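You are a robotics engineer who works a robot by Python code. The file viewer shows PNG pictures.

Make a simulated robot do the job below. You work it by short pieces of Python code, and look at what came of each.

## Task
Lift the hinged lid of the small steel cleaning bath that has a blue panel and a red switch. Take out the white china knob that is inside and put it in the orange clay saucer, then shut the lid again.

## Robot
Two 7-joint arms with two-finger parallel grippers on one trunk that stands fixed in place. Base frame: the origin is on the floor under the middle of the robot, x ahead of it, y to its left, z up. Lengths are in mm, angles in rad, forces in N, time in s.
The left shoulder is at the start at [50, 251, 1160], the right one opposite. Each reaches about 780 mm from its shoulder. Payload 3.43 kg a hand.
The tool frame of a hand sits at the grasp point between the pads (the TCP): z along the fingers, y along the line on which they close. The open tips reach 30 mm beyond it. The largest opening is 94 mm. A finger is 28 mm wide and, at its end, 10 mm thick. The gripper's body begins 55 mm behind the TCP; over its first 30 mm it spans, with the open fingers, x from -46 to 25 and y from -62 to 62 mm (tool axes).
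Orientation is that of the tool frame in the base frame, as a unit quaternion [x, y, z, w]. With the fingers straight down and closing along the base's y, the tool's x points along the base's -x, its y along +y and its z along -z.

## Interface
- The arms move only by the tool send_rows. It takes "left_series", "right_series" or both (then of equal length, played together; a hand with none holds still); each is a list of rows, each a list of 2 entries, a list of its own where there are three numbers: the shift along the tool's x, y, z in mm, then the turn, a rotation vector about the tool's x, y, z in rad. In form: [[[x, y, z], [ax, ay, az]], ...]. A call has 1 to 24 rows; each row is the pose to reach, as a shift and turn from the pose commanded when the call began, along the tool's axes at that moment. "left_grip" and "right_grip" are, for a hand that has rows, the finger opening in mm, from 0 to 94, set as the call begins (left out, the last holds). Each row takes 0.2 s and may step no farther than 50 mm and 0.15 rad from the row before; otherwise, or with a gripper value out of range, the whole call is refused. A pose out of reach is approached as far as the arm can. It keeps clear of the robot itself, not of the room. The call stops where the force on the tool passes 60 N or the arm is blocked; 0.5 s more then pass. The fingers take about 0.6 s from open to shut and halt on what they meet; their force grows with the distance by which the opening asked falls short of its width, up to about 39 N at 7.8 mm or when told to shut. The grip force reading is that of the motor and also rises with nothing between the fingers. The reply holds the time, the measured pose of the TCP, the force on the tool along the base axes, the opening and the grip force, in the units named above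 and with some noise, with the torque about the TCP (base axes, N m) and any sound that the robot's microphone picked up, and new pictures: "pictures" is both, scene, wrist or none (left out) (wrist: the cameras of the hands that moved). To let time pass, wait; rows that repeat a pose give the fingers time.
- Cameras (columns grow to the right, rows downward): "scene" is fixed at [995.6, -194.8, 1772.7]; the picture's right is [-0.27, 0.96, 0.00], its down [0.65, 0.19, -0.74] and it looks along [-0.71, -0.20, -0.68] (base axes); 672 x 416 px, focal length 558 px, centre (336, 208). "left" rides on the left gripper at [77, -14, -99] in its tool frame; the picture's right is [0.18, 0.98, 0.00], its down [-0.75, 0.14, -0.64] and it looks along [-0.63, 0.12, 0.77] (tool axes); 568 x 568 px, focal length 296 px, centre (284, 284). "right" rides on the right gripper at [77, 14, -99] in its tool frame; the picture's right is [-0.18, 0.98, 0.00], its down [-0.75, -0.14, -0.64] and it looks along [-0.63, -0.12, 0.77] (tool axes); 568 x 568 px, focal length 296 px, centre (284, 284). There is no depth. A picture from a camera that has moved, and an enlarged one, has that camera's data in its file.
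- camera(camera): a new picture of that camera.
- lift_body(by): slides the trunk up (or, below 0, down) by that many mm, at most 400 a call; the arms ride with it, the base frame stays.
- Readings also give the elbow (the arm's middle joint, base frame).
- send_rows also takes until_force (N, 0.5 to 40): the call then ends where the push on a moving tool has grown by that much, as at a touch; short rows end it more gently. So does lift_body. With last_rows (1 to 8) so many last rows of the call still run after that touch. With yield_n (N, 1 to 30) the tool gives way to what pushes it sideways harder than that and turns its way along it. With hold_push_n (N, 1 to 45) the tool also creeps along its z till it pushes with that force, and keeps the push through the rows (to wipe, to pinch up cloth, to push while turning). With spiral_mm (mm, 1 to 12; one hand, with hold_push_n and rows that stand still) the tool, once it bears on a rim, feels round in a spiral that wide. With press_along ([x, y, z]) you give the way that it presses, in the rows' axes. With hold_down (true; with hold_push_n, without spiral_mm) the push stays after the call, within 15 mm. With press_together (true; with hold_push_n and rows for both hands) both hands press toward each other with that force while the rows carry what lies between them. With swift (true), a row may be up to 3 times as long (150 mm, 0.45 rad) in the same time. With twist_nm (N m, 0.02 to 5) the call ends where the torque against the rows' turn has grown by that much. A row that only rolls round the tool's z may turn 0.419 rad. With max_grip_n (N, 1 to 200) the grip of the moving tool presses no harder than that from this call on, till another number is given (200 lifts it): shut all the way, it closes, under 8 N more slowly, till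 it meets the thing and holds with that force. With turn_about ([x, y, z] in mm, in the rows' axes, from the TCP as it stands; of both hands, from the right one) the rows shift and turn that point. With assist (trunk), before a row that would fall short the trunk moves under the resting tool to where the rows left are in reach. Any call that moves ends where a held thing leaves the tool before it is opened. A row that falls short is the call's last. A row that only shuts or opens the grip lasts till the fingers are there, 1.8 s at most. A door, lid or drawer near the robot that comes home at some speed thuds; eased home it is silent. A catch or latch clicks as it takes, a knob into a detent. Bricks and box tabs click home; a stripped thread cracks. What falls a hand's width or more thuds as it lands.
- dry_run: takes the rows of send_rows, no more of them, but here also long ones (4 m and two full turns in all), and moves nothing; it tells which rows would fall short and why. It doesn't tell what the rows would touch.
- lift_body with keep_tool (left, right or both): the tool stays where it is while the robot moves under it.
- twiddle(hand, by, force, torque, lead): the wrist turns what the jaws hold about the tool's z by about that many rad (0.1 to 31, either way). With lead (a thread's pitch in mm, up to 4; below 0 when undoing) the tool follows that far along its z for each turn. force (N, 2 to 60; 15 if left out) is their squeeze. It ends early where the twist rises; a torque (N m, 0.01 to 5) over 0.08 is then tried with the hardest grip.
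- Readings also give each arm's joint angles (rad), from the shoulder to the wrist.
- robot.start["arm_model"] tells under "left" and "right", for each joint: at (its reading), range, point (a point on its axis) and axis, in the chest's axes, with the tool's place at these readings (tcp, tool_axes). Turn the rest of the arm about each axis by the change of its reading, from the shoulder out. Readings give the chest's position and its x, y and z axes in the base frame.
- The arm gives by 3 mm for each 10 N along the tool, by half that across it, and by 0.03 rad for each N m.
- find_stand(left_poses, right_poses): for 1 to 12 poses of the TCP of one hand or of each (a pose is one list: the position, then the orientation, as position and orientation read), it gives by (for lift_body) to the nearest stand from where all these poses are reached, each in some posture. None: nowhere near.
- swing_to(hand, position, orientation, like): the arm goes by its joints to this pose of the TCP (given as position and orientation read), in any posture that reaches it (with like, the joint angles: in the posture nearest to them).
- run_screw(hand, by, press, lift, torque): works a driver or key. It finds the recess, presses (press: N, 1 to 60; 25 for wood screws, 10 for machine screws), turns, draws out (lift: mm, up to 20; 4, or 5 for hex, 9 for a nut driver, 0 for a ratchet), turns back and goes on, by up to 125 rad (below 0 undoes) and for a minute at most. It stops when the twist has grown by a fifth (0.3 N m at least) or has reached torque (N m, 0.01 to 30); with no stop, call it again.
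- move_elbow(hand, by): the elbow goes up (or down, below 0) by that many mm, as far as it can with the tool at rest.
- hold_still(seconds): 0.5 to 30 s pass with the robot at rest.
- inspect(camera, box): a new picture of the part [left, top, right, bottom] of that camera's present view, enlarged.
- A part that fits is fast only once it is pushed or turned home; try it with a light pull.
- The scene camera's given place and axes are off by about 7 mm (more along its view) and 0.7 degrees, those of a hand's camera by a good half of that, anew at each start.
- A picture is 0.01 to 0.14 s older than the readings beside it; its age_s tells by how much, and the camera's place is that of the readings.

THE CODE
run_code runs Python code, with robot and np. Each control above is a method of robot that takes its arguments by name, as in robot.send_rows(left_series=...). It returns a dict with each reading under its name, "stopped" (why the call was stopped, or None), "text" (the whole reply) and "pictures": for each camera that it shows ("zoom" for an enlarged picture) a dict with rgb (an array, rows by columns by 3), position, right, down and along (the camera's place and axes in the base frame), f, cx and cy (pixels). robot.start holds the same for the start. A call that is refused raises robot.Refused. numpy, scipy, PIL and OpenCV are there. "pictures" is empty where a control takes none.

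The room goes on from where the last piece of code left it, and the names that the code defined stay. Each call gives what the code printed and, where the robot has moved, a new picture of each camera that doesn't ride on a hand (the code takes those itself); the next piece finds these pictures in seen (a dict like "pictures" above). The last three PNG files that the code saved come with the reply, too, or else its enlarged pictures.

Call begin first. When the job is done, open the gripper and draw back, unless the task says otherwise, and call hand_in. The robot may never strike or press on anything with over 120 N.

Request:
begin()

```text
The code runs in /workdir/runs/start0.
time: 0.0
left_position: [341.9, -3.3, 1296.4]
left_orientation: [0.0, 1.0, 0.0, 0.0]
left_ft_force: [0.9, -0.3, 0.1]
left_wrist_torque: [-0.01, -0.01, 0.01]
left_gripper_width: 94.0
left_finger_force: 0.2
left_joint angles: [2.395, 0.059, -1.539, 1.194, -0.801, 1.908, -1.854]
left_elbow: [251.5, 249.5, 1378.7]
right_position: [253.7, -313.4, 1353.7]
right_orientation: [-0.002, 1.0, 0.0, -0.001]
right_ft_force: [0.0, 0.7, 0.3]
right_wrist_torque: [0.01, 0.02, -0.02]
right_gripper_width: 93.8
right_finger_force: 0.0
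right_joint angles: [0.182, 2.512, 0.508, 1.588, -0.48, 2.011, -2.681]
right_elbow: [25.7, -416.6, 1403.5]
trunk travel left (down, up): [-375.0, 57.0]
chest position: [0.1, -0.4, 1159.4]
chest axes: [[1.0, 0.0004, 0.0], [-0.0004, 1.0, 0.0], [0.0, 0.0, 1.0]]
at 0 s; pictures: scene
```

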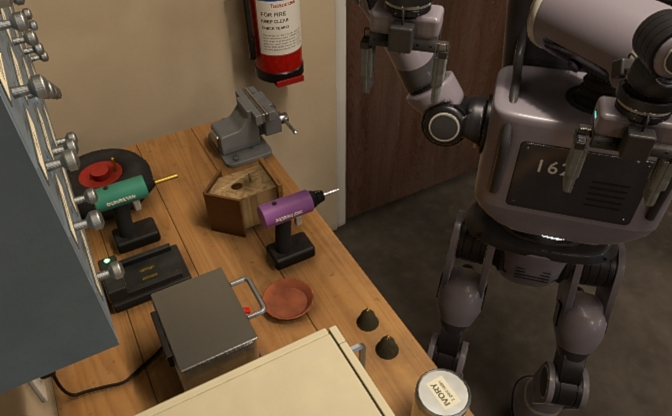

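```python
print(robot.start.keys())
for k,v in robot.start.items():
    if k not in('pictures','text'): print(k,v)
from PIL import Image
def sv(p,name):
    Image.fromarray(p['rgb']).save(name)
    print(name,{k:np.round(v,3).tolist() for k,v in p.items() if k!='rgb'})
L=robot.camera(camera='left')['pictures'];R=robot.camera(camera='right')['pictures']
sv(L['left'],'l.png');sv(R['right'],'r.png')
z=robot.inspect(camera='scene',box=[130,230,370,416]);sv(z['pictures']['zoom'],'z.png')
```

```text
dict_keys(['stopped', 'text', 'time', 'left_position', 'left_orientation', 'left_ft_force', 'left_wrist_torque', 'left_gripper_width', 'left_finger_force', 'left_joint angles', 'left_elbow', 'right_position', 'right_orientation', 'right_ft_force', 'right_wrist_torque', 'right_gripper_width', 'right_finger_force', 'right_joint angles', 'right_elbow', 'trunk travel left (down, up)', 'chest position', 'chest axes', 'pictures', 'arm_model'])
stopped None
time 0.0
left_position [341.9, -3.3, 1296.4]
left_orientation [0.0, 1.0, 0.0, 0.0]
left_ft_force [0.9, -0.3, 0.1]
left_wrist_torque [-0.01, -0.01, 0.01]
left_gripper_width 94.0
left_finger_force 0.2
left_joint angles [2.395, 0.059, -1.539, 1.194, -0.801, 1.908, -1.854]
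left_elbow [251.5, 249.5, 1378.7]
right_position [253.7, -313.4, 1353.7]
right_orientation [-0.002, 1.0, 0.0, -0.001]
right_ft_force [0.0, 0.7, 0.3]
right_wrist_torque [0.01, 0.02, -0.02]
right_gripper_width 93.8
right_finger_force 0.0
right_joint angles [0.182, 2.512, 0.508, 1.588, -0.48, 2.011, -2.681]
right_elbow [25.7, -416.6, 1403.5]
trunk travel left (down, up) [-375.0, 57.0]
chest position [0.1, -0.4, 1159.4]
chest axes [[1.0, 0.0004, 0.0], [-0.0004, 1.0, 0.0], [0.0, 0.0, 1.0]]
arm_model {'left': {'at': [2.39442, 0.05952, -1.53851, 1.19381, -0.80093, 1.90747, -1.85424], 'range': [[-1.15192, 2.96706], [-0.40143, 2.56563], [-2.56563, 2.56563], [0.03491, 2.51327], [-2.86234, 2.86234], [-2.00713, 2.00713], [-3.00197, 3.00197]], 'point': [[50.0, 186.7, 0.0], [50.0, 251.1, 0.0], [110.6, 256.4, 65.4], [252.2, 248.9, 219.2], [289.2, 173.8, 262.8], [341.1, -3.5, 327.5], [341.1, -3.5, 272.5]], 'axis': [[0.0, -1.0, 0.0], [-0.7336, 0.0, 0.6796], [-0.6784, -0.0594, -0.7323], [0.7345, -0.0322, -0.6779], [-0.2653, 0.9058, -0.3305], [0.9597, 0.281, -0.0003], [0.0002, 0.0002, 1.0]], 'slides': [False, False, False, False, False, False, False], 'tcp': [341.1, -3.6, 137.5], 'tool_axes': [[-1.0, -0.0014, 0.0002], [-0.0014, 1.0, -0.0002], [-0.0002, -0.0002, -1.0]]}, 'right': {'at': [0.18082, 2.51223, 0.50824, 1.58842, -0.47979, 2.00992, -2.68152], 'range': [[-1.15192, 2.96706], [-0.40143, 2.56563], [-2.56563, 2.56563], [0.03491, 2.51327], [-2.86234, 2.86234], [-2.00713, 2.00713], [-3.00197, 3.00197]], 'point': [[50.0, -186.7, 0.0], [50.0, -251.1, 0.0], [37.0, -303.7, 71.0], [22.9, -418.5, 245.4], [95.0, -392.9, 300.6], [253.6, -313.8, 383.8], [253.6, -313.8, 328.8]], 'axis': [[0.0, -1.0, 0.0], [-0.9837, 0.0, -0.1798], [-0.1454, -0.5887, 0.7952], [-0.5712, 0.7062, 0.4184], [0.8103, 0.4037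, 0.4248], [-0.4462, 0.8949, 0.0006], [-0.0007, 0.0004, -1.0]], 'slides': [False, False, False, False, False, False, False], 'tcp': [253.5, -313.8, 193.8], 'tool_axes': [[-1.0, -0.0024, 0.0007], [-0.0024, 1.0, 0.0004], [-0.0007, 0.0004, -1.0]]}}
l.png {'position': [264.0, -18.3, 1398.3], 'right': [-0.186, 0.983, 0.0], 'down': [0.754, 0.142, 0.642], 'along': [0.63, 0.12, -0.767], 'f': 296.5, 'cx': 284.0, 'cy': 284.0, 'age_s': 0.043}
r.png {'position': [176.4, -299.4, 1452.8], 'right': [0.182, 0.983, -0.0], 'down': [0.753, -0.139, 0.643], 'along': [0.632, -0.117, -0.766], 'f': 296.5, 'cx': 284.0, 'cy': 284.0, 'age_s': 0.052}
z.png {'position': [995.6, -194.8, 1772.7], 'right': [-0.274, 0.962, 0.0], 'down': [0.652, 0.186, -0.735], 'along': [-0.707, -0.202, -0.678], 'f': 1248.5, 'cx': 528.3, 'cy': -49.2, 'age_s': 0.029}
at 0 s; pictures: l.png, r.png, z.png
```

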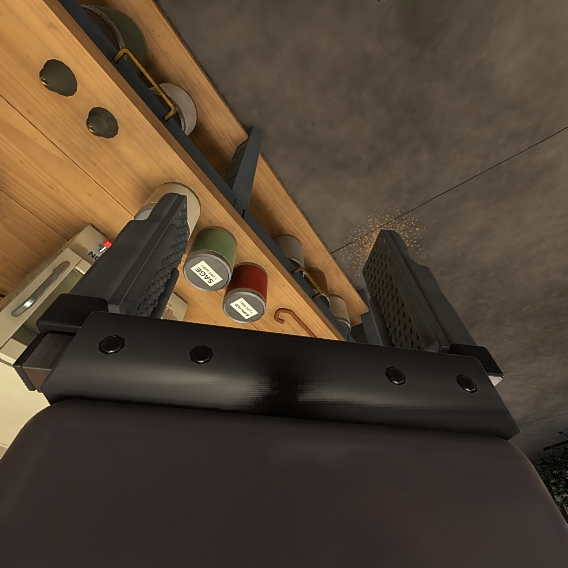

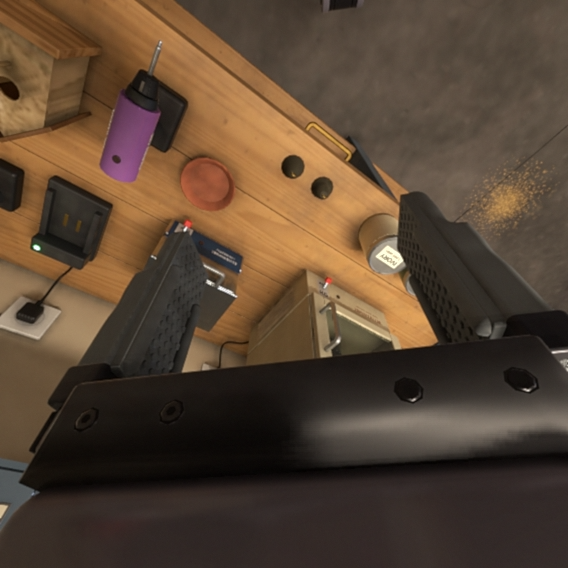

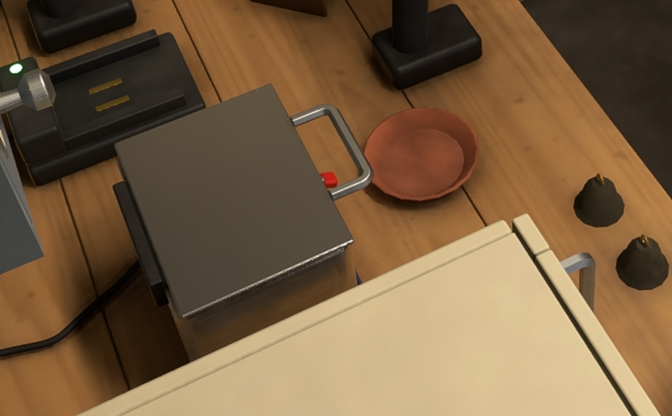

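```python
from scipy.spatial.transform import Rotation as Rot
np.set_printoptions(precision=2,suppress=True,linewidth=150)
def ray(p,u,v):
    d=np.array(p['along'])+np.array(p['right'])*(u-p['cx'])/p['f']+np.array(p['down'])*(v-p['cy'])/p['f']
    return np.array(p['position'],float),d/np.linalg.norm(d)
def tri(*obs):
    A=np.zeros((3,3));b=np.zeros(3);rs=[]
    for p,u,v in obs:
        o,d=ray(p,u,v);M=np.eye(3)-np.outer(d,d);A+=M;b+=M@o;rs.append((o,M))
    x=np.linalg.solve(A,b)
    return x,[round(float(np.linalg.norm(M@(x-o))),1) for o,M in rs]
def atz(p,u,v,z):
    o,d=ray(p,u,v);return o+d*(z-o[2])/d[2]
def proj(p,x):
    d=np.array(x)-np.array(p['position']);w=d@np.array(p['along'])
    return np.array([p['cx']+p['f']*(d@np.array(p['right']))/w,p['cy']+p['f']*(d@np.array(p['down']))/w])
S0=robot.start['pictures']['scene'];Z0=z['pictures']['zoom'];R0=R['right'];L0=L['left']
print('saucer',tri((Z0,421,155),(R0,207,183)))
print('switch',tri((Z0,329,180),(R0,188,224)))
print('cone1',tri((Z0,599,178),(R0,292,168),(L0,45,78)))
print('cone2',tri((Z0,644,240),(R0,322,189),(L0,92,124)))
print('ivory',tri((S0,442,391),(R0,388,257)))
print('drillbit',tri((S0,338,189),(R0,161,42)))
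z=robot.inspect(camera='right',box=[130,140,330,340]);ZR=z['pictures']['zoom'];sv(ZR,'z.png')
sv(S0,'s.png')
```

```text
saucer (array([ 361.2 , -478.02,  896.88]), [4.5, 4.5])
switch (array([ 424.96, -535.57,  922.02]), [4.5, 4.5])
cone1 (array([ 360.34, -317.34,  921.32]), [3.8, 5.0, 5.5])
cone2 (array([ 408.35, -268.99,  918.95]), [4.5, 4.3, 5.3])
ivory (array([ 530.04, -161.23,  987.6 ]), [2.4, 2.4])
drillbit (array([ 157.13, -432.49, 1024.42]), [3.2, 3.2])
z.png {'position': [176.4, -299.4, 1452.8], 'right': [0.182, 0.983, -0.0], 'down': [0.753, -0.139, 0.643], 'along': [0.632, -0.117, -0.766], 'f': 842.1, 'cx': 437.4, 'cy': 409.0, 'age_s': 0.052}
s.png {'position': [995.6, -194.8, 1772.7], 'right': [-0.274, 0.962, 0.0], 'down': [0.652, 0.186, -0.735], 'along': [-0.707, -0.202, -0.678], 'f': 558.2, 'cx': 336.0, 'cy': 208.0, 'age_s': 0.029}
at 0 s; pictures: z.png, s.png
```

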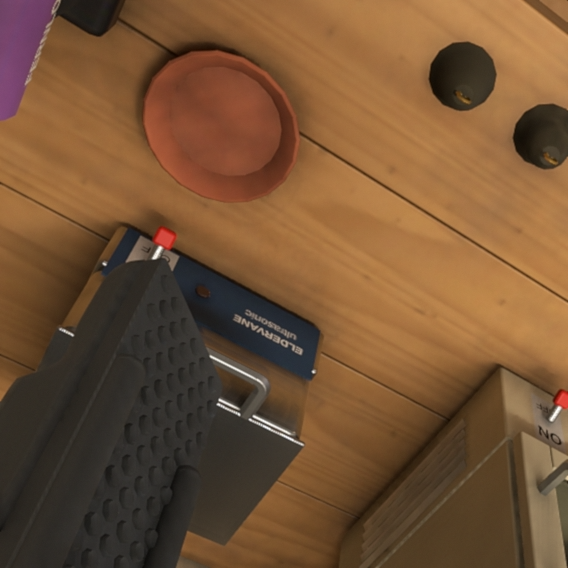

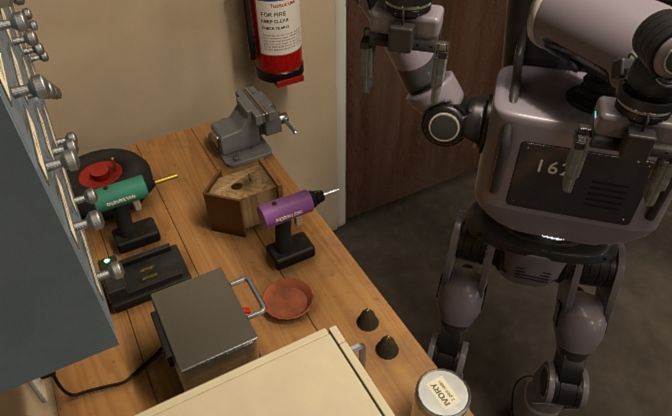

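```python
for n,a,b in [('fr',(352,242),(302,444)),('br',(181,317),(223,544)),('fl',(272,84),(60,329)),('hcorner',(366,178),(264,384)),('hroot',(333,195),(247,413)),('oven',(516,218),(511,437))]:
    print(n,tri((Z0,*a),(ZR,*b)))
for n,a in [('fl',(272,84)),('bl',(116,145)),('br',(181,317)),('fr',(352,242)),('h1',(329,108)),('h2',(367,178)),('r1',(293,122)),('r2',(333,195))]:
    print(n,atz(Z0,*a,1015))
```

```text
fr (array([ 540.91, -457.17, 1026.55]), [3.8, 3.8])
br (array([ 627.74, -544.7 , 1027.75]), [3.8, 3.8])
fl (array([ 421.15, -573.05, 1028.58]), [4.7, 4.7])
hcorner (array([ 486.33, -467.22, 1026.54]), [3.1, 3.1])
hroot (array([ 507.24, -485.14, 1026.97]), [3.6, 3.6])
oven (array([ 522.01, -327.82, 1072.84]), [10.3, 10.3])
fl [ 412.99 -574.68 1015.  ]
bl [ 502.63 -663.72 1015.  ]
br [ 622.58 -546.38 1015.  ]
fr [ 534.76 -457.1  1015.  ]
h1 [ 423.7  -521.01 1015.  ]
h2 [ 479.09 -467.39 1015.  ]
r1 [ 444.56 -542.52 1015.  ]
r2 [ 500.45 -485.89 1015.  ]
at 0 s; pictures: none, as the robot has not moved
```

```python
state={'r':robot.start}
def cur():
    r=state['r'];return np.array(r['right_position'],float),Rot.from_quat(r['right_orientation'])
def rep(r):
    state['r']=r
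    print('stopped',r['stopped'],'| t',r['time'],'pos',r['right_position'],'q',r['right_orientation'],'F',r['right_ft_force'],'T',r['right_wrist_torque'],'w',r['right_gripper_width'],'gf',r['right_finger_force'])
    print('   joints',r['right_joint angles'],'elbow',r['right_elbow'],'chest',r['chest position'])
    for l in r['text'].split('\n'):
        if not any(l.startswith(s) for s in ('left_','right_','time','chest','trunk')): print('   >',l)
    return r
def rows_for(poses,p0=None,R0=None):
    if p0 is None: p0,R0=cur()
    return [[R0.inv().apply(np.array(p)-p0).tolist(),(R0.inv()*R).as_rotvec().tolist()] for p,R in poses]
def interp(p0,R0,p1,R1,step=40,astep=0.12):
    rv=(R0.inv()*R1).as_rotvec();p1=np.array(p1,float)
    n=int(max(1,np.ceil(np.linalg.norm(p1-p0)/step),np.ceil(np.linalg.norm(rv)/astep)))
    return [(p0+(p1-p0)*i/n,R0*Rot.from_rotvec(rv*i/n)) for i in range(1,n+1)]
def move(p,R=None,step=40,astep=0.12,dry=False,**kw):
    p0,R0=cur()
    if R is None:R=R0
    ps=interp(p0,R0,p,R,step,astep)
    if dry:
        r=robot.dry_run(right_series=rows_for(ps[-1:] if len(ps)>24 else ps));print(r['text']);return r
    while ps:
        r=rep(robot.send_rows(right_series=rows_for(ps[:24]),**kw));ps=ps[24:]
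        if r['stopped']:break
    return r
def frame(x,zv):
    zv=np.array(zv,float);zv/=np.linalg.norm(zv);x=np.array(x,float);x-=zv*(x@zv);x/=np.linalg.norm(x)
    return Rot.from_matrix(np.array([x,np.cross(zv,x),zv]).T)
U=np.array([0.715,0.699,0]);U/=np.linalg.norm(U);B=np.array([U[1],-U[0],0]);Zv=np.array([0,0,1.])
def tilt(deg):  # 0: straight down, 90: pointing toward the back (B). camera on the front/lower side
    a=np.radians(deg);return frame(-B*np.cos(a)-Zv*np.sin(a),-Zv*np.cos(a)+B*np.sin(a))
def tiltf(deg): # camera on the upper/back side
    return tilt(deg)*Rot.from_rotvec([0,0,np.pi])
def cam(name='r.png',c='right',flip=False):
    p=robot.camera(camera=c)['pictures'][c];sv(p,name);return p
def zoom(box,c='right',name='z.png'):
    p=robot.inspect(camera=c,box=box)['pictures']['zoom'];sv(p,name);return p
move([300,-340,1320],tilt(0),dry=True)
move([300,-340,1320],tilt(0))
R1=cam()
```

```text
every row is in reach
stopped None | t 1.9 pos [298.7, -341.0, 1319.8] q [0.391, 0.921, 0.002, -0.001] F [0.8, -0.6, -0.1] T [-0.04, 0.01, 0.01] w 93.8 gf 0.0
   joints [0.087, 2.471, 0.443, 1.592, -0.583, 1.904, -1.96] elbow [46.5, -428.8, 1398.2] chest [0.0, -0.3, 1159.8]
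   > right joints allow a turn about the tool's z of: [5.061, -1.047]
r.png {'position': [255.8, -275.1, 1418.3], 'right': [0.834, 0.551, 0.0], 'down': [0.423, -0.641, 0.64], 'along': [0.353, -0.534, -0.768], 'f': 296.5, 'cx': 284.0, 'cy': 284.0, 'age_s': 0.055}
at 2 s; pictures: scene, r.png
```

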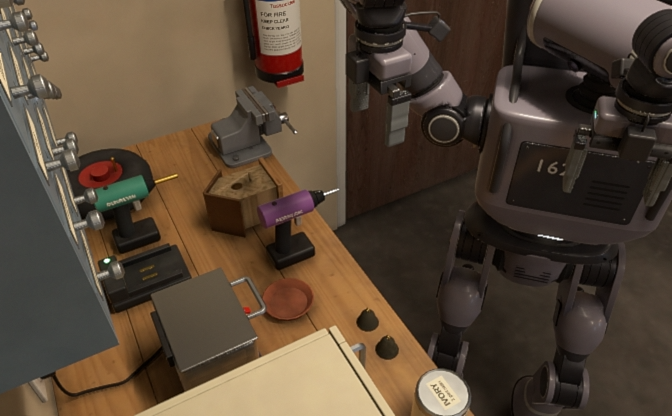

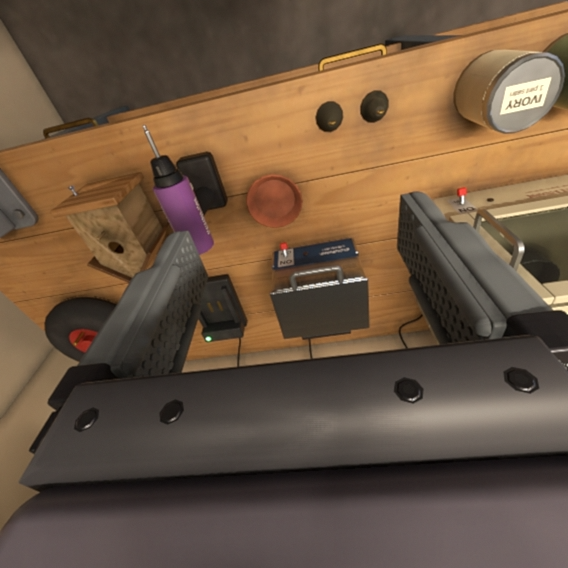

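```python
Z1=zoom([240,170,400,350],name='z1.png')
move([320,-360,1300],tilt(40),dry=True)
move([320,-360,1300],tilt(40))
R2=cam()
```

```text
z1.png {'position': [255.8, -275.1, 1418.3], 'right': [0.834, 0.551, 0.0], 'down': [0.423, -0.641, 0.64], 'along': [0.353, -0.534, -0.768], 'f': 935.7, 'cx': 170.4, 'cy': 359.7, 'age_s': 0.055}
every row is in reach
stopped None | t 3.6 pos [321.2, -359.1, 1300.3] q [0.361, 0.867, -0.133, 0.317] F [0.2, 1.1, 0.0] T [0.0, -0.01, -0.03] w 93.8 gf 0.1
   joints [0.237, 2.389, 0.532, 2.039, -1.178, 1.646, -1.737] elbow [14.4, -451.6, 1381.5] chest [0.3, -0.6, 1159.1]
   > right joints allow a turn about the tool's z of: [4.712, -1.222]
r.png {'position': [244.0, -261.0, 1326.2], 'right': [0.796, 0.593, 0.119], 'down': [0.012, -0.213, 0.977], 'along': [0.605, -0.777, -0.177], 'f': 296.5, 'cx': 284.0, 'cy': 284.0, 'age_s': 0.024}
at 4 s; pictures: scene, z1.png, r.png
```

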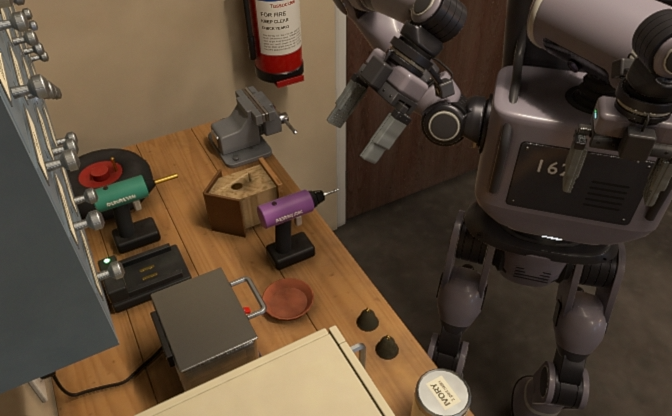

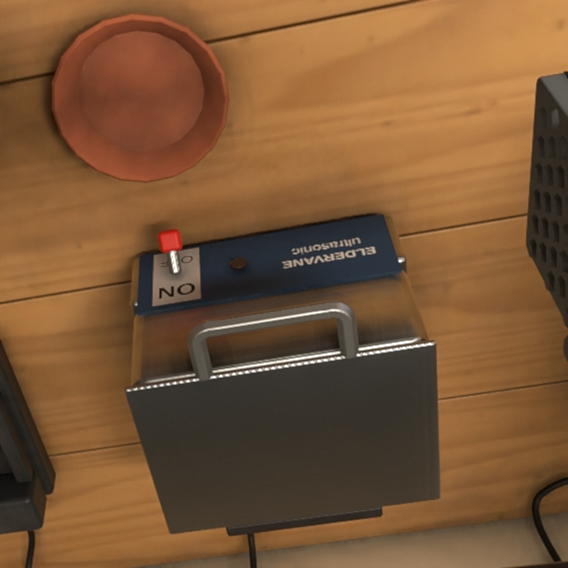

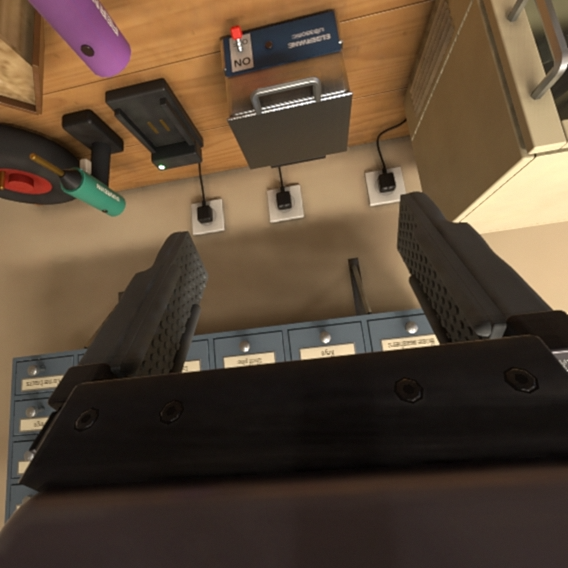

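```python
Z2=zoom([205,0,385,180],name='z2.png')
p=np.array([320,-360,1300.])+U*90-Zv*50
move(p,tilt(48),dry=True)
move(p,tilt(48))
R3=cam()
```

```text
z2.png {'position': [244.0, -261.0, 1326.2], 'right': [0.796, 0.593, 0.119], 'down': [0.012, -0.213, 0.977], 'along': [0.605, -0.777, -0.177], 'f': 935.7, 'cx': 249.3, 'cy': 896.2, 'age_s': 0.024}
every row is in reach
stopped None | t 4.7 pos [384.7, -296.3, 1248.9] q [0.354, 0.842, -0.159, 0.376] F [1.0, -0.1, 0.0] T [-0.03, -0.09, 0.0] w 93.8 gf 0.0
   joints [-0.187, 2.478, 0.808, 2.108, -1.415, 1.611, -1.36] elbow [109.7, -422.2, 1396.0] chest [-0.1, -0.4, 1159.7]
   > right joints allow a turn about the tool's z of: [4.363, -1.571]
r.png {'position': [306.9, -197.1, 1258.0], 'right': [0.788, 0.6, 0.136], 'down': [-0.082, -0.115, 0.99], 'along': [0.61, -0.792, -0.041], 'f': 296.5, 'cx': 284.0, 'cy': 284.0, 'age_s': 0.026}
at 5 s; pictures: scene, z2.png, r.png
```

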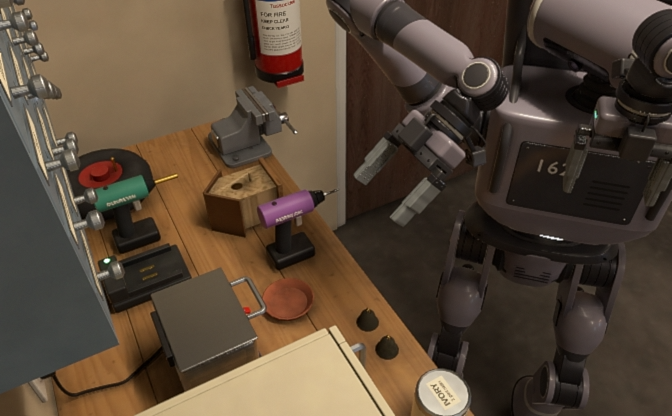

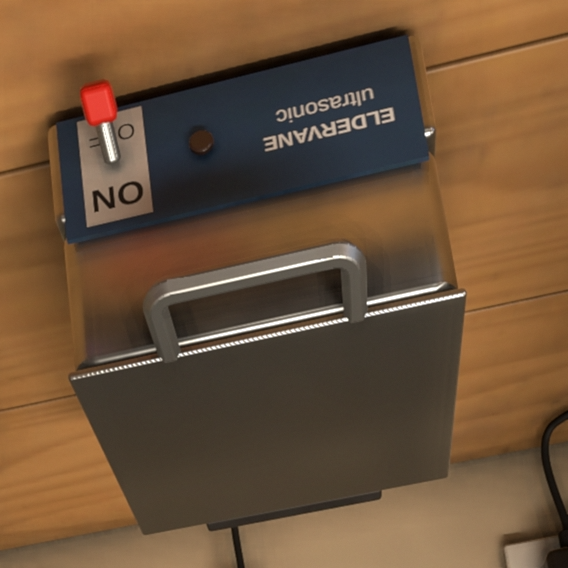

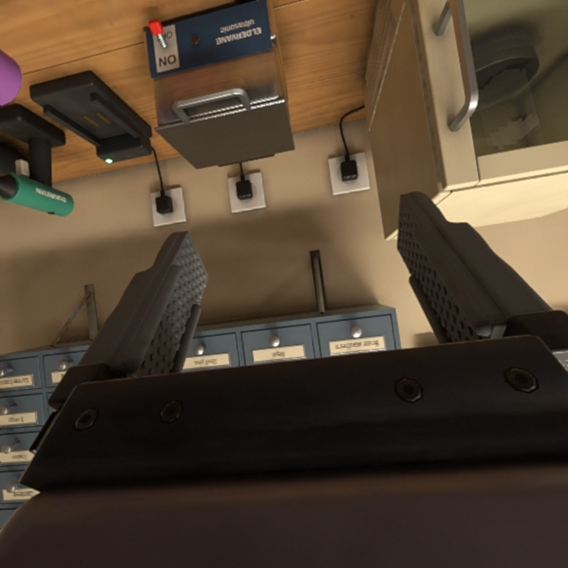

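```python
Z3=zoom([135,0,315,180],name='z3.png')
def bc(x): x=np.array(x);return np.array([x@U,x@B,x[2]])
def wc(u,b,z): return U*u+B*b+Zv*z
def T(n,*o):
    x,e=tri(*o);print(n,x,'ubz',bc(x),e);return x
T('fl',(Z1,127,390),(Z2,69,377),(R3,156,127),(ZR,60,329))
T('fr',(Z1,436,343),(Z2,466,292),(R3,287,101),(ZR,302,444))
T('bl',(Z1,170,533),(Z2,143,534),(R3,196,168))
T('br',(Z1,439,498),(Z2,447,477),(R3,294,149),(ZR,223,544))
T('knob brass',(R2,412,329),(R3,357,333))
T('knob keys',(R2,326,340),(R3,275,343))
T('knob pins',(R2,246,348),(R3,201,350))
T('cab corner',(R3,394,309),(S0,118,345))
T('socket',(R2,286,203),(R3,246,191))
T('oven top front',(R2,528,156),(R3,443,192))
T('oven top back',(R2,451,223),(R3,385,238))
T('drill back',(R2,118,66),(R1,203,248))
T('switch',(Z1,171,239),(Z2,98,102),(R3,155,27))
```

```text
z3.png {'position': [306.9, -197.1, 1258.0], 'right': [0.788, 0.6, 0.136], 'down': [-0.082, -0.115, 0.99], 'along': [0.61, -0.792, -0.041], 'f': 935.7, 'cx': 470.2, 'cy': 896.2, 'age_s': 0.026}
fl [ 433.08 -590.86 1010.14] ubz [-103.36  725.25 1010.14] [1.6, 0.6, 1.6, 0.3]
fr [ 558.33 -465.77 1011.62] ubz [  73.64  723.36 1011.62] [0.9, 2.4, 1.4, 3.2]
bl [ 522.06 -679.32 1014.46] ubz [-101.58  850.71 1014.46] [1.3, 1.5, 2.5]
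br [ 645.86 -556.   1014.96] ubz [  73.15  849.07 1014.96] [1.4, 3.4, 2.1, 2.4]
knob brass [ 702.97 -528.66 1336.74] ubz [ 133.1   869.44 1336.74] [0.8, 0.8]
knob keys [ 600.88 -625.54 1337.37] ubz [  -7.63  867.35 1337.37] [1.4, 1.4]
knob pins [ 509.33 -733.79 1335.61] ubz [-148.76  880.76 1335.61] [0.7, 0.7]
cab corner [ 754.58 -485.82 1303.88] ubz [ 199.96  874.89 1303.88] [0.7, 0.7]
socket [ 685.67 -783.59 1000.22] ubz [ -57.48 1039.65 1000.22] [3.0, 3.0]
oven top front [ 603.25 -317.95 1181.87] ubz [ 209.09  649.07 1181.87] [1.2, 1.2]
oven top back [ 657.22 -419.26 1201.8 ] ubz [ 176.86  759.23 1201.8 ] [2.5, 2.5]
drill back [ 289.43 -550.63 1033.66] ubz [-177.97  596.06 1033.66] [0.2, 0.2]
switch [ 431.67 -541.86  911.87] ubz [-70.12 689.23 911.87] [2.1, 1.3, 2.4]
at 5 s; pictures: z3.png
```

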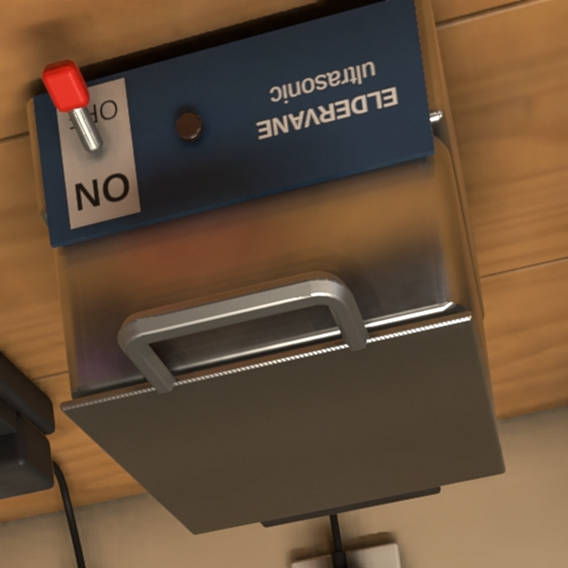

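```python
def G(deg): return tilt(deg)*Rot.from_rotvec([0,0,np.pi/2])
print(G(60).as_matrix())
for (b,zz,t) in [(680,1010,75),(680,1010,60),(740,1120,60),(840,1170,60),(895,1165,60),(895,1165,50),(910,1160,65)]:
    print(b,zz,t,end=': ');move(wc(-15,b,zz),G(t),dry=True)
move(wc(-15,560,1170),G(55),dry=True)
```

```text
[[ 0.72  0.35  0.61]
 [ 0.7  -0.36 -0.62]
 [-0.    0.87 -0.5 ]]
680 1010 75: every row is in reach
680 1010 60: every row is in reach
740 1120 60: every row is in reach
840 1170 60: every row is in reach
895 1165 60: every row is in reach
895 1165 50: every row is in reach
910 1160 65: every row is in reach
every row is in reach
at 5 s; pictures: scene
```

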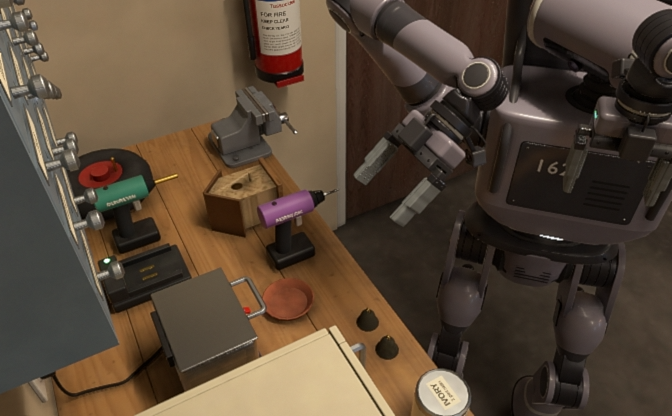

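```python
move(wc(-25,700,1140),tilt(10))
R4=cam('r4.png')
move(wc(-15,620,1150),G(50))
R5=cam('r5.png')
```

```text
stopped None | t 6.6 pos [471.3, -519.7, 1140.4] q [0.386, 0.918, -0.033, 0.079] F [0.2, -0.2, 0.2] T [0.0, -0.02, -0.01] w 93.8 gf 0.0
   joints [-0.59, 2.157, 0.607, 1.265, -1.222, 1.536, -2.299] elbow [161.0, -491.0, 1294.1] chest [-0.1, -0.3, 1159.5]
   > right joints allow a turn about the tool's z of: [5.585, -0.698]
r4.png {'position': [415.1, -441.4, 1225.5], 'right': [0.828, 0.56, 0.034], 'down': [0.341, -0.551, 0.762], 'along': [0.445, -0.619, -0.647], 'f': 296.5, 'cx': 284.0, 'cy': 284.0, 'age_s': 0.03}
stopped None | t 10.1 pos [422.5, -452.9, 1149.5] q [0.839, 0.339, 0.16, 0.394] F [0.9, 0.3, 0.1] T [-0.01, -0.02, -0.01] w 93.8 gf 0.1
   joints [-0.253, 1.925, 0.511, 2.169, -2.03, 1.543, -0.023] elbow [97.5, -527.8, 1264.2] chest [0.2, -0.5, 1158.9]
   > right joints allow a turn about the tool's z of: [3.142, -3.142]
r5.png {'position': [430.5, -351.6, 1224.4], 'right': [0.305, -0.58, 0.755], 'down': [-0.947, -0.103, 0.304], 'along': [-0.098, -0.808, -0.581], 'f': 296.5, 'cx': 284.0, 'cy': 284.0, 'age_s': 0.036}
at 10 s; pictures: scene, r4.png, r5.png
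```

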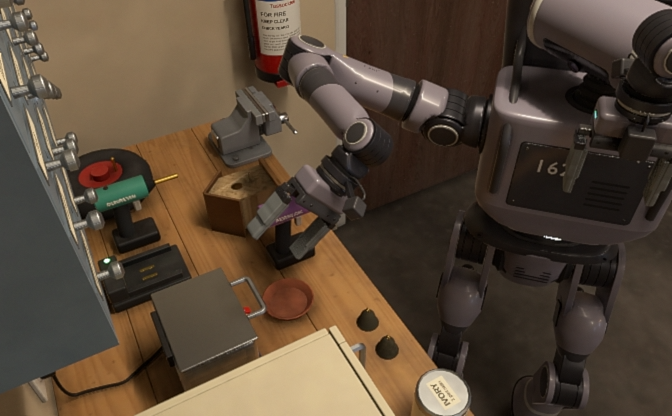

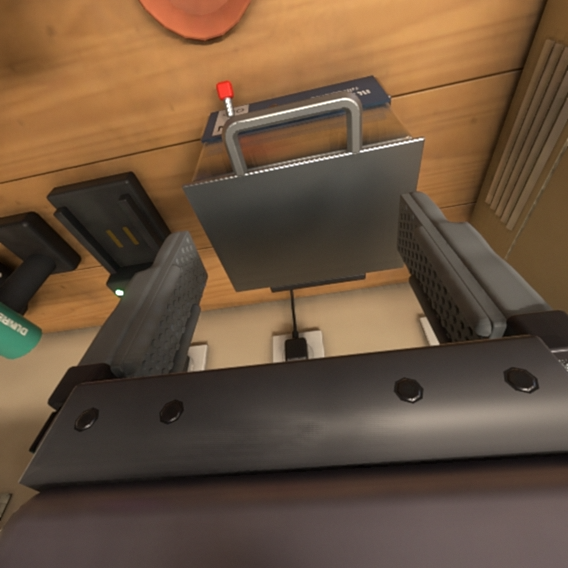

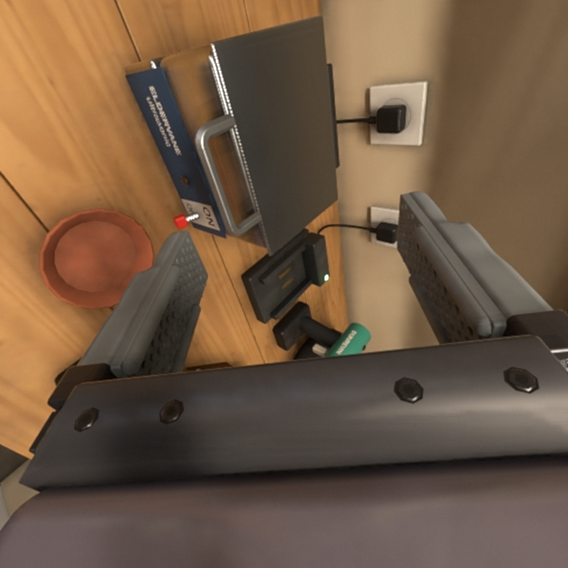

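```python
Z5=zoom([130,0,390,260],name='z5.png')
from scipy.optimize import least_squares
def corr(p,d):
    M=np.array([p['right'],p['down'],p['along']],float).T
    M2=M@Rot.from_rotvec(d[3:]).as_matrix()
    q=dict(p);q['position']=np.array(p['position'])+M@d[:3];q['right'],q['down'],q['along']=M2.T
    return q
obs={
'fl':[(Z1,127,390),(Z2,69,377),(Z3,61,406),(ZR,60,329),(R4,184,187),(R5,271,255),(Z0,272,84)],
'fr':[(Z1,436,343),(Z2,466,292),(Z3,471,317),(ZR,303,444),(R4,424,139),(R5,213,43),(Z0,353,241)],
'bl':[(Z1,170,533),(Z2,143,534),(Z3,194,534),(R4,236,292),(R5,338,198),(Z0,116,145)],
'br':[(Z1,439,498),(Z2,447,477),(Z3,505,472),(ZR,223,544),(R5,322,16),(Z0,181,317)],
'switch':[(Z1,171,240),(Z2,98,103),(Z3,65,86),(ZR,165,238),(R4,225,90),(R5,181,222),(Z0,328,180)],
'lamp':[(Z1,238,264),(Z2,201,141),(Z3,189,126),(ZR,203,291),(R5,186,181)],
'green':[(R0,36,247),(R1,208,339),(R2,162,167),(R3,109,161),(R4,119,293),(R5,326,278),(Z0,15,69)],
'saucer':[(ZR,221,125),(Z1,141,97),(R5,97,258),(Z0,422,154)],
'rootl':[(Z1,204,378),(Z2,170,359),(Z3,165,390),(R4,241,173),(R5,259,216),(Z0,293,122)],
'rootr':[(Z1,350,356),(Z2,357,319),(Z3,357,346),(R4,354,151),(R5,233,120),(Z0,333,195)],
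}
def isscene(p): return abs(p['position'][2]-1772.7)<1
def bundle(obs):
    names=list(obs);x0=np.concatenate([np.zeros(12)]+[tri(*obs[n])[0] for n in names])
    def res(x):
        out=list(x[:3]/3)+list(x[3:6]/0.005)+list(x[6:9]/6)+list(x[9:12]/0.009)
        for i,n in enumerate(names):
            X=x[12+3*i:15+3*i]
            for p,u,v in obs[n]:
                q=corr(p,x[6:12] if isscene(p) else x[:6])
                s=0.8*max(1,p['f']/(558 if isscene(p) else 296.5)*0.7)
                out+=list((proj(q,X)-[u,v])/s)
        return np.array(out)
    s=least_squares(res,x0,x_scale=np.r_[[1,1,1,.002,.002,.002]*2,np.ones(3*len(names))],loss='soft_l1')
    print('rms',np.sqrt(np.mean(s.fun**2)),'max',np.abs(s.fun).max());print('hand',s.x[:3],s.x[3:6]*57.3,'scene',s.x[6:9],s.x[9:12]*57.3)
    P={n:s.x[12+3*i:15+3*i] for i,n in enumerate(names)}
    for n in names:print(n,P[n],bc(P[n]))
    return s.x[:6],s.x[6:12],P
DH,DS,P=bundle(obs)
```

```text
z5.png {'position': [430.5, -351.6, 1224.4], 'right': [0.305, -0.58, 0.755], 'down': [-0.947, -0.103, 0.304], 'along': [-0.098, -0.808, -0.581], 'f': 647.8, 'cx': 336.4, 'cy': 620.4, 'age_s': 0.036}
rms 0.8696421358744894 max 3.242076223922385
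hand [-6.05 -2.46  7.65] [-0.11  0.02 -0.28] scene [-2.73 -1.36 -9.28] [-0.06 -0.51  0.01]
fl [ 423.93 -584.65 1021.95] [-105.57  714.41 1021.95]
fr [ 543.46 -465.17 1021.5 ] [  63.43  712.54 1021.5 ]
bl [ 512.88 -673.7  1022.05] [-104.22  840.27 1022.05]
br [ 632.58 -554.41 1021.29] [  64.76  838.65 1021.29]
switch [ 427.51 -546.66  915.47] [-76.45 689.76 915.47]
lamp [ 469.2  -532.26  924.54] [-36.57 708.6  924.54]
green [ 411.03 -853.94  944.64] [-303.04  897.96  944.64]
saucer [ 366.29 -484.82  893.68] [-77.   602.73 893.68]
rootl [ 454.28 -551.58 1023.83] [ -60.75  711.98 1023.83]
rootr [ 510.37 -495.57 1023.56] [  18.52  711.14 1023.56]
at 10 s; pictures: z5.png
```

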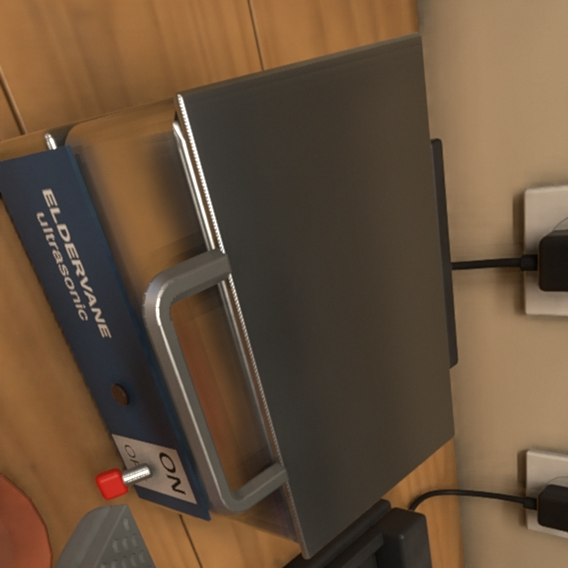

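```python
p0,Rr=cur()
for nm,q in (('nom',R5),('cor',corr(R5,DH))):
    print(nm,[proj(q,p0+Rr.apply([x,y,30])).round(1).tolist() for x,y in((14,47),(-14,47),(14,-47),(-14,-47))])
Zf=zoom([150,170,450,330],name='zf.png')
U=(P['fr']-P['fl']+P['br']-P['bl']);U[2]=0;U/=np.linalg.norm(U);B=np.array([U[1],-U[0],0]);print(U*1000)
for n in P:print(n,bc(P[n]))
from PIL import ImageDraw
def C(p): return corr(p,DS if isscene(p) else DH)
def over(p,lines,name,col=(0,255,0),sc=1):
    im=Image.fromarray(p['rgb']);im=im.resize((im.width*sc,im.height*sc),Image.BICUBIC);d=ImageDraw.Draw(im);q=C(p)
    for l in lines:
        pts=[tuple(proj(q,x)*sc) for x in l]
        if len(pts)>1:d.line(pts,fill=col)
        else: d.ellipse([pts[0][0]-2,pts[0][1]-2,pts[0][0]+2,pts[0][1]+2],outline=col)
    im.save(name)
# handle bar: centre line points in several views
bar=[(Z1,240,325),(Z1,310,314),(Z2,210,281),(Z2,300,263),(Z3,200,314),(Z3,280,295),(Z5,170,360),(Z5,200,450),(R4,270,118),(R4,320,107),(Z0,342,128),(Z0,356,156)]
def rb(x):
    o=[]
    for p,u,v in bar:
        oo,d=ray(C(p),u,v);n=np.cross(d,U);n/=np.linalg.norm(n);o.append(n@(oo-wc(0,x[0],x[1])))
    return o
s=least_squares(rb,[680,1020]);print(s.x,s.fun)
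```

```text
nom [[379.7, 193.4], [378.6, 245.0], [184.5, 226.9], [204.6, 271.3]]
cor [[400.0, 193.6], [396.0, 247.9], [192.1, 227.9], [212.1, 274.4]]
zf.png {'position': [430.5, -351.6, 1224.4], 'right': [0.305, -0.58, 0.755], 'down': [-0.947, -0.103, 0.304], 'along': [-0.098, -0.808, -0.581], 'f': 561.4, 'cx': 253.7, 'cy': 348.4, 'age_s': 0.036}
[707.8  706.42   0.  ]
fl [-112.95  713.28 1021.95]
fr [  56.06  713.16 1021.5 ]
bl [-112.9   839.14 1022.05]
br [  56.09  839.27 1021.29]
switch [-83.58 688.93 915.47]
lamp [-43.9  708.18 924.54]
green [-312.31  894.78  944.64]
saucer [-83.22 601.91 893.68]
rootl [ -68.11  711.32 1023.83]
rootr [  11.16  711.3  1023.56]
[ 680.65 1020.23] [ 0.19  0.1   0.45  1.05 -0.13 -0.39 -0.65 -1.31  0.38  0.28 -0.5   0.59]
at 10 s; pictures: zf.png
```

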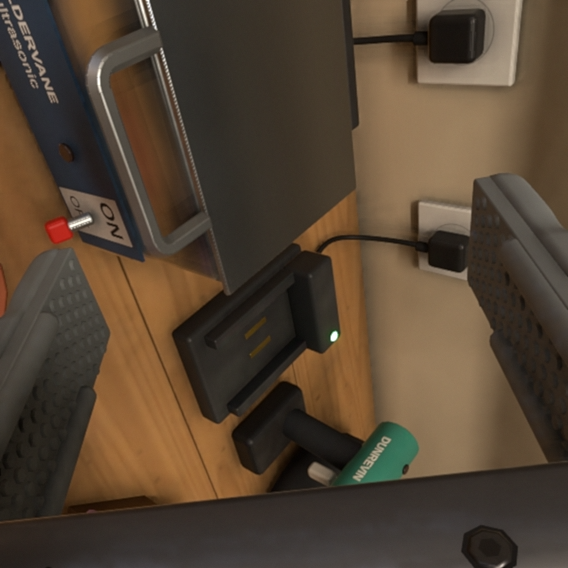

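```python
UC=-28.5;BAR=wc(UC,680.7,1020.3)
def dirz(R):return R.apply([0,0,1])
Rg=G(62)
pg=BAR-12*dirz(Rg)
move(pg-55*dirz(Rg),Rg,step=25,right_grip=40)
R6=cam('r6.png')
over(R6,[[BAR-U*40,BAR+U*40],[P['fl'],P['fr'],P['br'],P['bl'],P['fl']]],'r6.png')
```

```text
stopped None | t 11.5 pos [419.4, -459.1, 1052.3] q [0.793, 0.327, 0.197, 0.474] F [0.3, 0.8, -0.4] T [-0.03, 0.02, 0.01] w 39.9 gf 0.0
   joints [-0.469, 1.84, 0.293, 2.335, -2.606, 1.492, 0.304] elbow [105.1, -536.1, 1226.0] chest [0.0, -0.3, 1158.9]
   > right joints allow a turn about the tool's z of: [2.793, -3.84]
r6.png {'position': [416.9, -348.4, 1111.2], 'right': [0.194, -0.459, 0.867], 'down': [-0.981, -0.083, 0.176], 'along': [-0.009, -0.884, -0.466], 'f': 296.5, 'cx': 284.0, 'cy': 284.0, 'age_s': 0.038}
at 12 s; pictures: scene, r6.png
```

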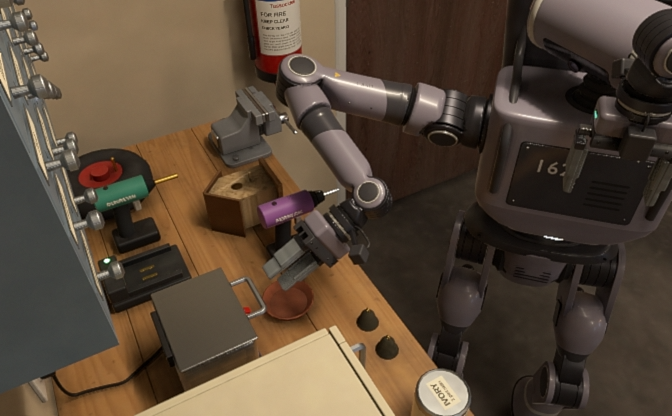

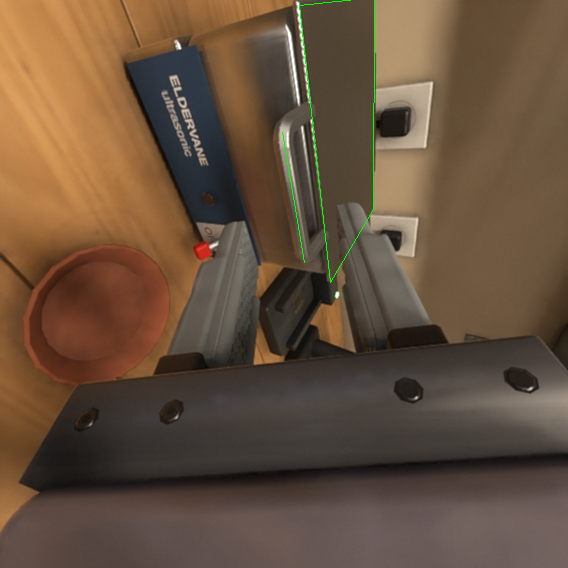

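```python
r=move(pg,Rg,step=12,until_force=6,right_grip=30)
R7=cam('r7.png')
if not r['stopped']:
    rep(robot.send_rows(right_series=[[[0,0,0],[0,0,0]]]*3,right_grip=0,max_grip_n=12))
    rep(robot.hold_still(seconds=0.6))
    R8=cam('r8.png')
```

```text
stopped None | t 14.2 pos [451.3, -494.2, 1026.1] q [0.793, 0.327, 0.197, 0.475] F [-0.4, -0.6, 0.3] T [-0.03, 0.0, 0.01] w 30.0 gf 0.0
   joints [-0.59, 1.876, 0.29, 2.154, -2.665, 1.319, 0.333] elbow [118.8, -532.6, 1226.2] chest [0.1, -0.4, 1158.9]
   > right joints allow a turn about the tool's z of: [2.793, -4.014]
r7.png {'position': [448.7, -382.9, 1085.1], 'right': [0.195, -0.46, 0.866], 'down': [-0.981, -0.082, 0.176], 'along': [-0.01, -0.884, -0.468], 'f': 296.5, 'cx': 284.0, 'cy': 284.0, 'age_s': 0.043}
stopped None | t 16.6 pos [451.9, -495.0, 1025.7] q [0.789, 0.33, 0.199, 0.478] F [-0.7, -3.5, 3.8] T [-0.05, 0.04, 0.07] w 9.6 gf 22.6
   joints [-0.583, 1.871, 0.283, 2.155, -2.677, 1.318, 0.325] elbow [115.3, -534.0, 1226.3] chest [-0.2, -0.4, 1158.9]
   > right joints allow a turn about the tool's z of: [2.793, -4.014]
stopped None | t 17.1 pos [451.9, -495.0, 1025.7] q [0.789, 0.33, 0.199, 0.478] F [-0.9, -3.4, 4.3] T [-0.06, -0.01, 0.07] w 9.6 gf 22.2
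   joints [-0.583, 1.871, 0.283, 2.155, -2.677, 1.318, 0.325] elbow [115.3, -534.0, 1226.3] chest [-0.2, -0.4, 1158.9]
r8.png {'position': [448.2, -383.1, 1084.5], 'right': [0.197, -0.449, 0.872], 'down': [-0.98, -0.091, 0.175], 'along': [0.001, -0.889, -0.458], 'f': 296.5, 'cx': 284.0, 'cy': 284.0, 'age_s': 0.031}
at 17 s; pictures: scene, r7.png, r8.png
```

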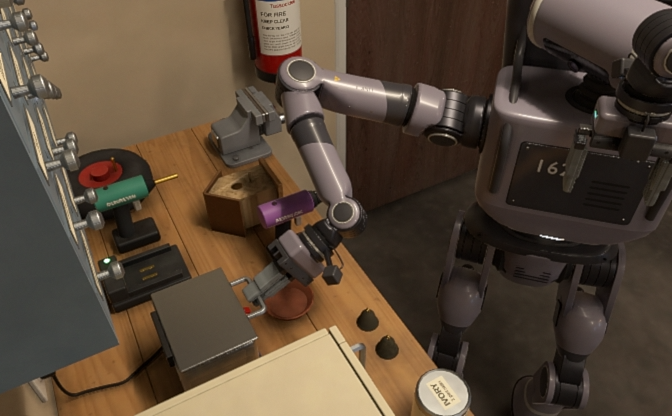

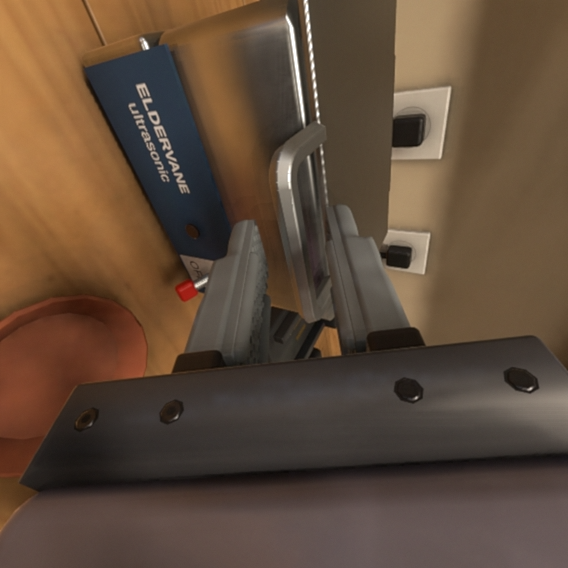

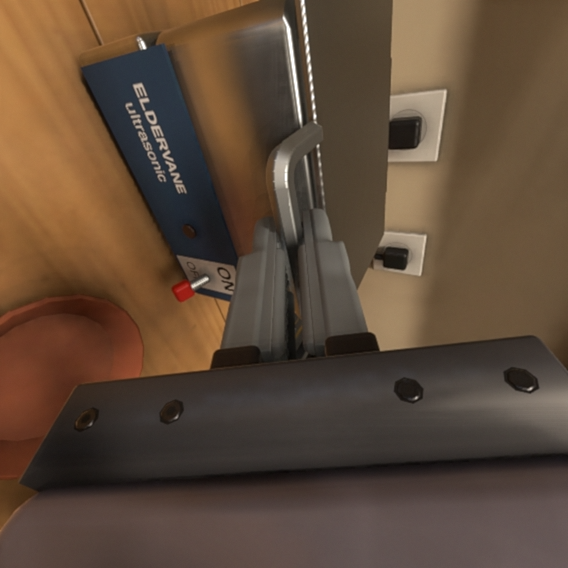

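```python
HB,HZ=840.0,1019.0
RAD=np.hypot(HB-680.7,1020.3-HZ);TH0=np.degrees(np.arctan2(1020.3-HZ,HB-680.7))
def er(th):a=np.radians(th+TH0);return -B*np.cos(a)+Zv*np.sin(a)
def et(th):a=np.radians(th+TH0);return B*np.sin(a)+Zv*np.cos(a)
arc={'th':0.0,'R':Rg,'tilt':62.0,'F':np.array([-0.9,-3.4,4.3]),'log':[]}
def arcstep(dth,dt=0,gain=0.15,n=2,**kw):
    th=arc['th'];F=arc['F']
    fr=F@er(th);fu=F@U
    c=er(th)*np.clip(gain*fr,-2.5,2.5)+U*np.clip(0.1*fu,-1,1)
    R0_=arc['R'];rows=[]
    for i in range(1,n+1):
        t=th+dth*i/n;R1_=G(arc['tilt']+dt*i/n)
        d=RAD*(er(t)-er(th))+c*i/n-12*(dirz(R1_)-dirz(R0_))
        rows.append([R0_.inv().apply(d).tolist(),(R0_.inv()*R1_).as_rotvec().tolist()])
    r=robot.send_rows(right_series=rows+[rows[-1]]*3,**kw);state['r']=r
    arc['th']+=dth;arc['tilt']+=dt;arc['R']=R1_;F=arc['F']=np.array(r['right_ft_force']);th=arc['th']
    p,R=cur();bar=bc(p+12*dirz(R))
    ang=np.degrees(np.arctan2(bar[2]-HZ,HB-bar[1]))-TH0
    print(f"th {th:.1f} meas {ang:.1f} r {np.hypot(bar[2]-HZ,HB-bar[1]):.1f} bar {bar} Fr {F@er(th):.1f} Ft {F@et(th):.1f} Fu {F@U:.1f} w {r['right_gripper_width']} gf {r['right_finger_force']} stop {r['stopped']}",[l for l in r['text'].split('\n') if 'sound' in l or 'heard' in l])
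    arc['log'].append((th,bar,F));return r
for d in [2,3,5,5,5,5,5,5]:
    r=arcstep(d)
    if r['stopped'] or np.linalg.norm(arc['F'])>12:break
print(r['text'])
R9=cam('r9.png')
```

```text
th 2.0 meas 2.2 r 159.5 bar [ -29.84  680.67 1026.35] Fr -0.1 Ft -2.7 Fu 0.1 w 9.6 gf 22.2 stop None []
th 5.0 meas 4.3 r 159.8 bar [ -30.18  680.72 1032.2 ] Fr 2.1 Ft -2.0 Fu 0.7 w 9.6 gf 22.5 stop None []
th 10.0 meas 9.5 r 160.8 bar [ -29.6   681.63 1046.79] Fr 2.9 Ft -1.2 Fu -2.5 w 9.6 gf 22.4 stop None []
th 15.0 meas 15.4 r 159.9 bar [ -30.86  686.16 1062.6 ] Fr 3.0 Ft -1.7 Fu -0.1 w 9.6 gf 22.7 stop None []
th 20.0 meas 19.8 r 160.6 bar [ -29.96  689.35 1074.62] Fr 1.3 Ft -0.3 Fu -0.6 w 9.6 gf 22.5 stop None []
th 25.0 meas 25.1 r 161.2 bar [ -30.09  694.58 1088.52] Fr 2.4 Ft -0.6 Fu 0.3 w 9.6 gf 23.0 stop None []
th 30.0 meas 29.4 r 160.8 bar [ -30.04  700.6  1099.13] Fr 1.5 Ft -1.2 Fu 0.8 w 9.6 gf 22.3 stop None []
th 35.0 meas 34.6 r 161.9 bar [ -29.31  707.52 1112.02] Fr 1.2 Ft -0.3 Fu -0.0 w 9.6 gf 22.4 stop None []
time: 25.9
left_position: [341.9, -3.3, 1296.4]
left_orientation: [0.0, 1.0, 0.0, 0.0]
left_ft_force: [0.3, -0.5, -0.3]
left_mean force: [0.32, 0.08, -0.08]
left_wrist_torque: [-0.01, -0.02, 0.03]
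left_gripper_width: 94.0
left_finger_force: 0.1
left_joint angles: [2.393, 0.061, -1.538, 1.196, -0.801, 1.906, -1.854]
left_elbow: [249.2, 248.7, 1380.8]
right_position: [471.6, -514.0, 1117.7]
right_orientation: [0.793, 0.327, 0.196, 0.474]
right_ft_force: [-0.8, 0.8, 0.4]
right_mean force: [-0.11, 1.11, -0.51]
right_wrist_torque: [0.1, 0.04, 0.0]
right_gripper_width: 9.6
right_finger_force: 22.4
right_joint angles: [-0.368, 1.869, 0.37, 2.047, -2.421, 1.316, 0.019]
right_elbow: [100.8, -529.9, 1240.1]
right joints allow a turn about the tool's z of: [3.142, -3.491]
trunk travel left (down, up): [-375.0, 57.0]
chest position: [0.1, -0.3, 1159.8]
chest axes: [[1.0, 0.0, 0.0], [0.0, 1.0, -0.0001], [0.0, 0.0001, 1.0]]
r9.png {'position': [468.3, -402.3, 1176.8], 'right': [0.198, -0.46, 0.865], 'down': [-0.98, -0.084, 0.18], 'along': [-0.01, -0.884, -0.468], 'f': 296.5, 'cx': 284.0, 'cy': 284.0, 'age_s': 0.039}
at 26 s; pictures: scene, r9.png
```

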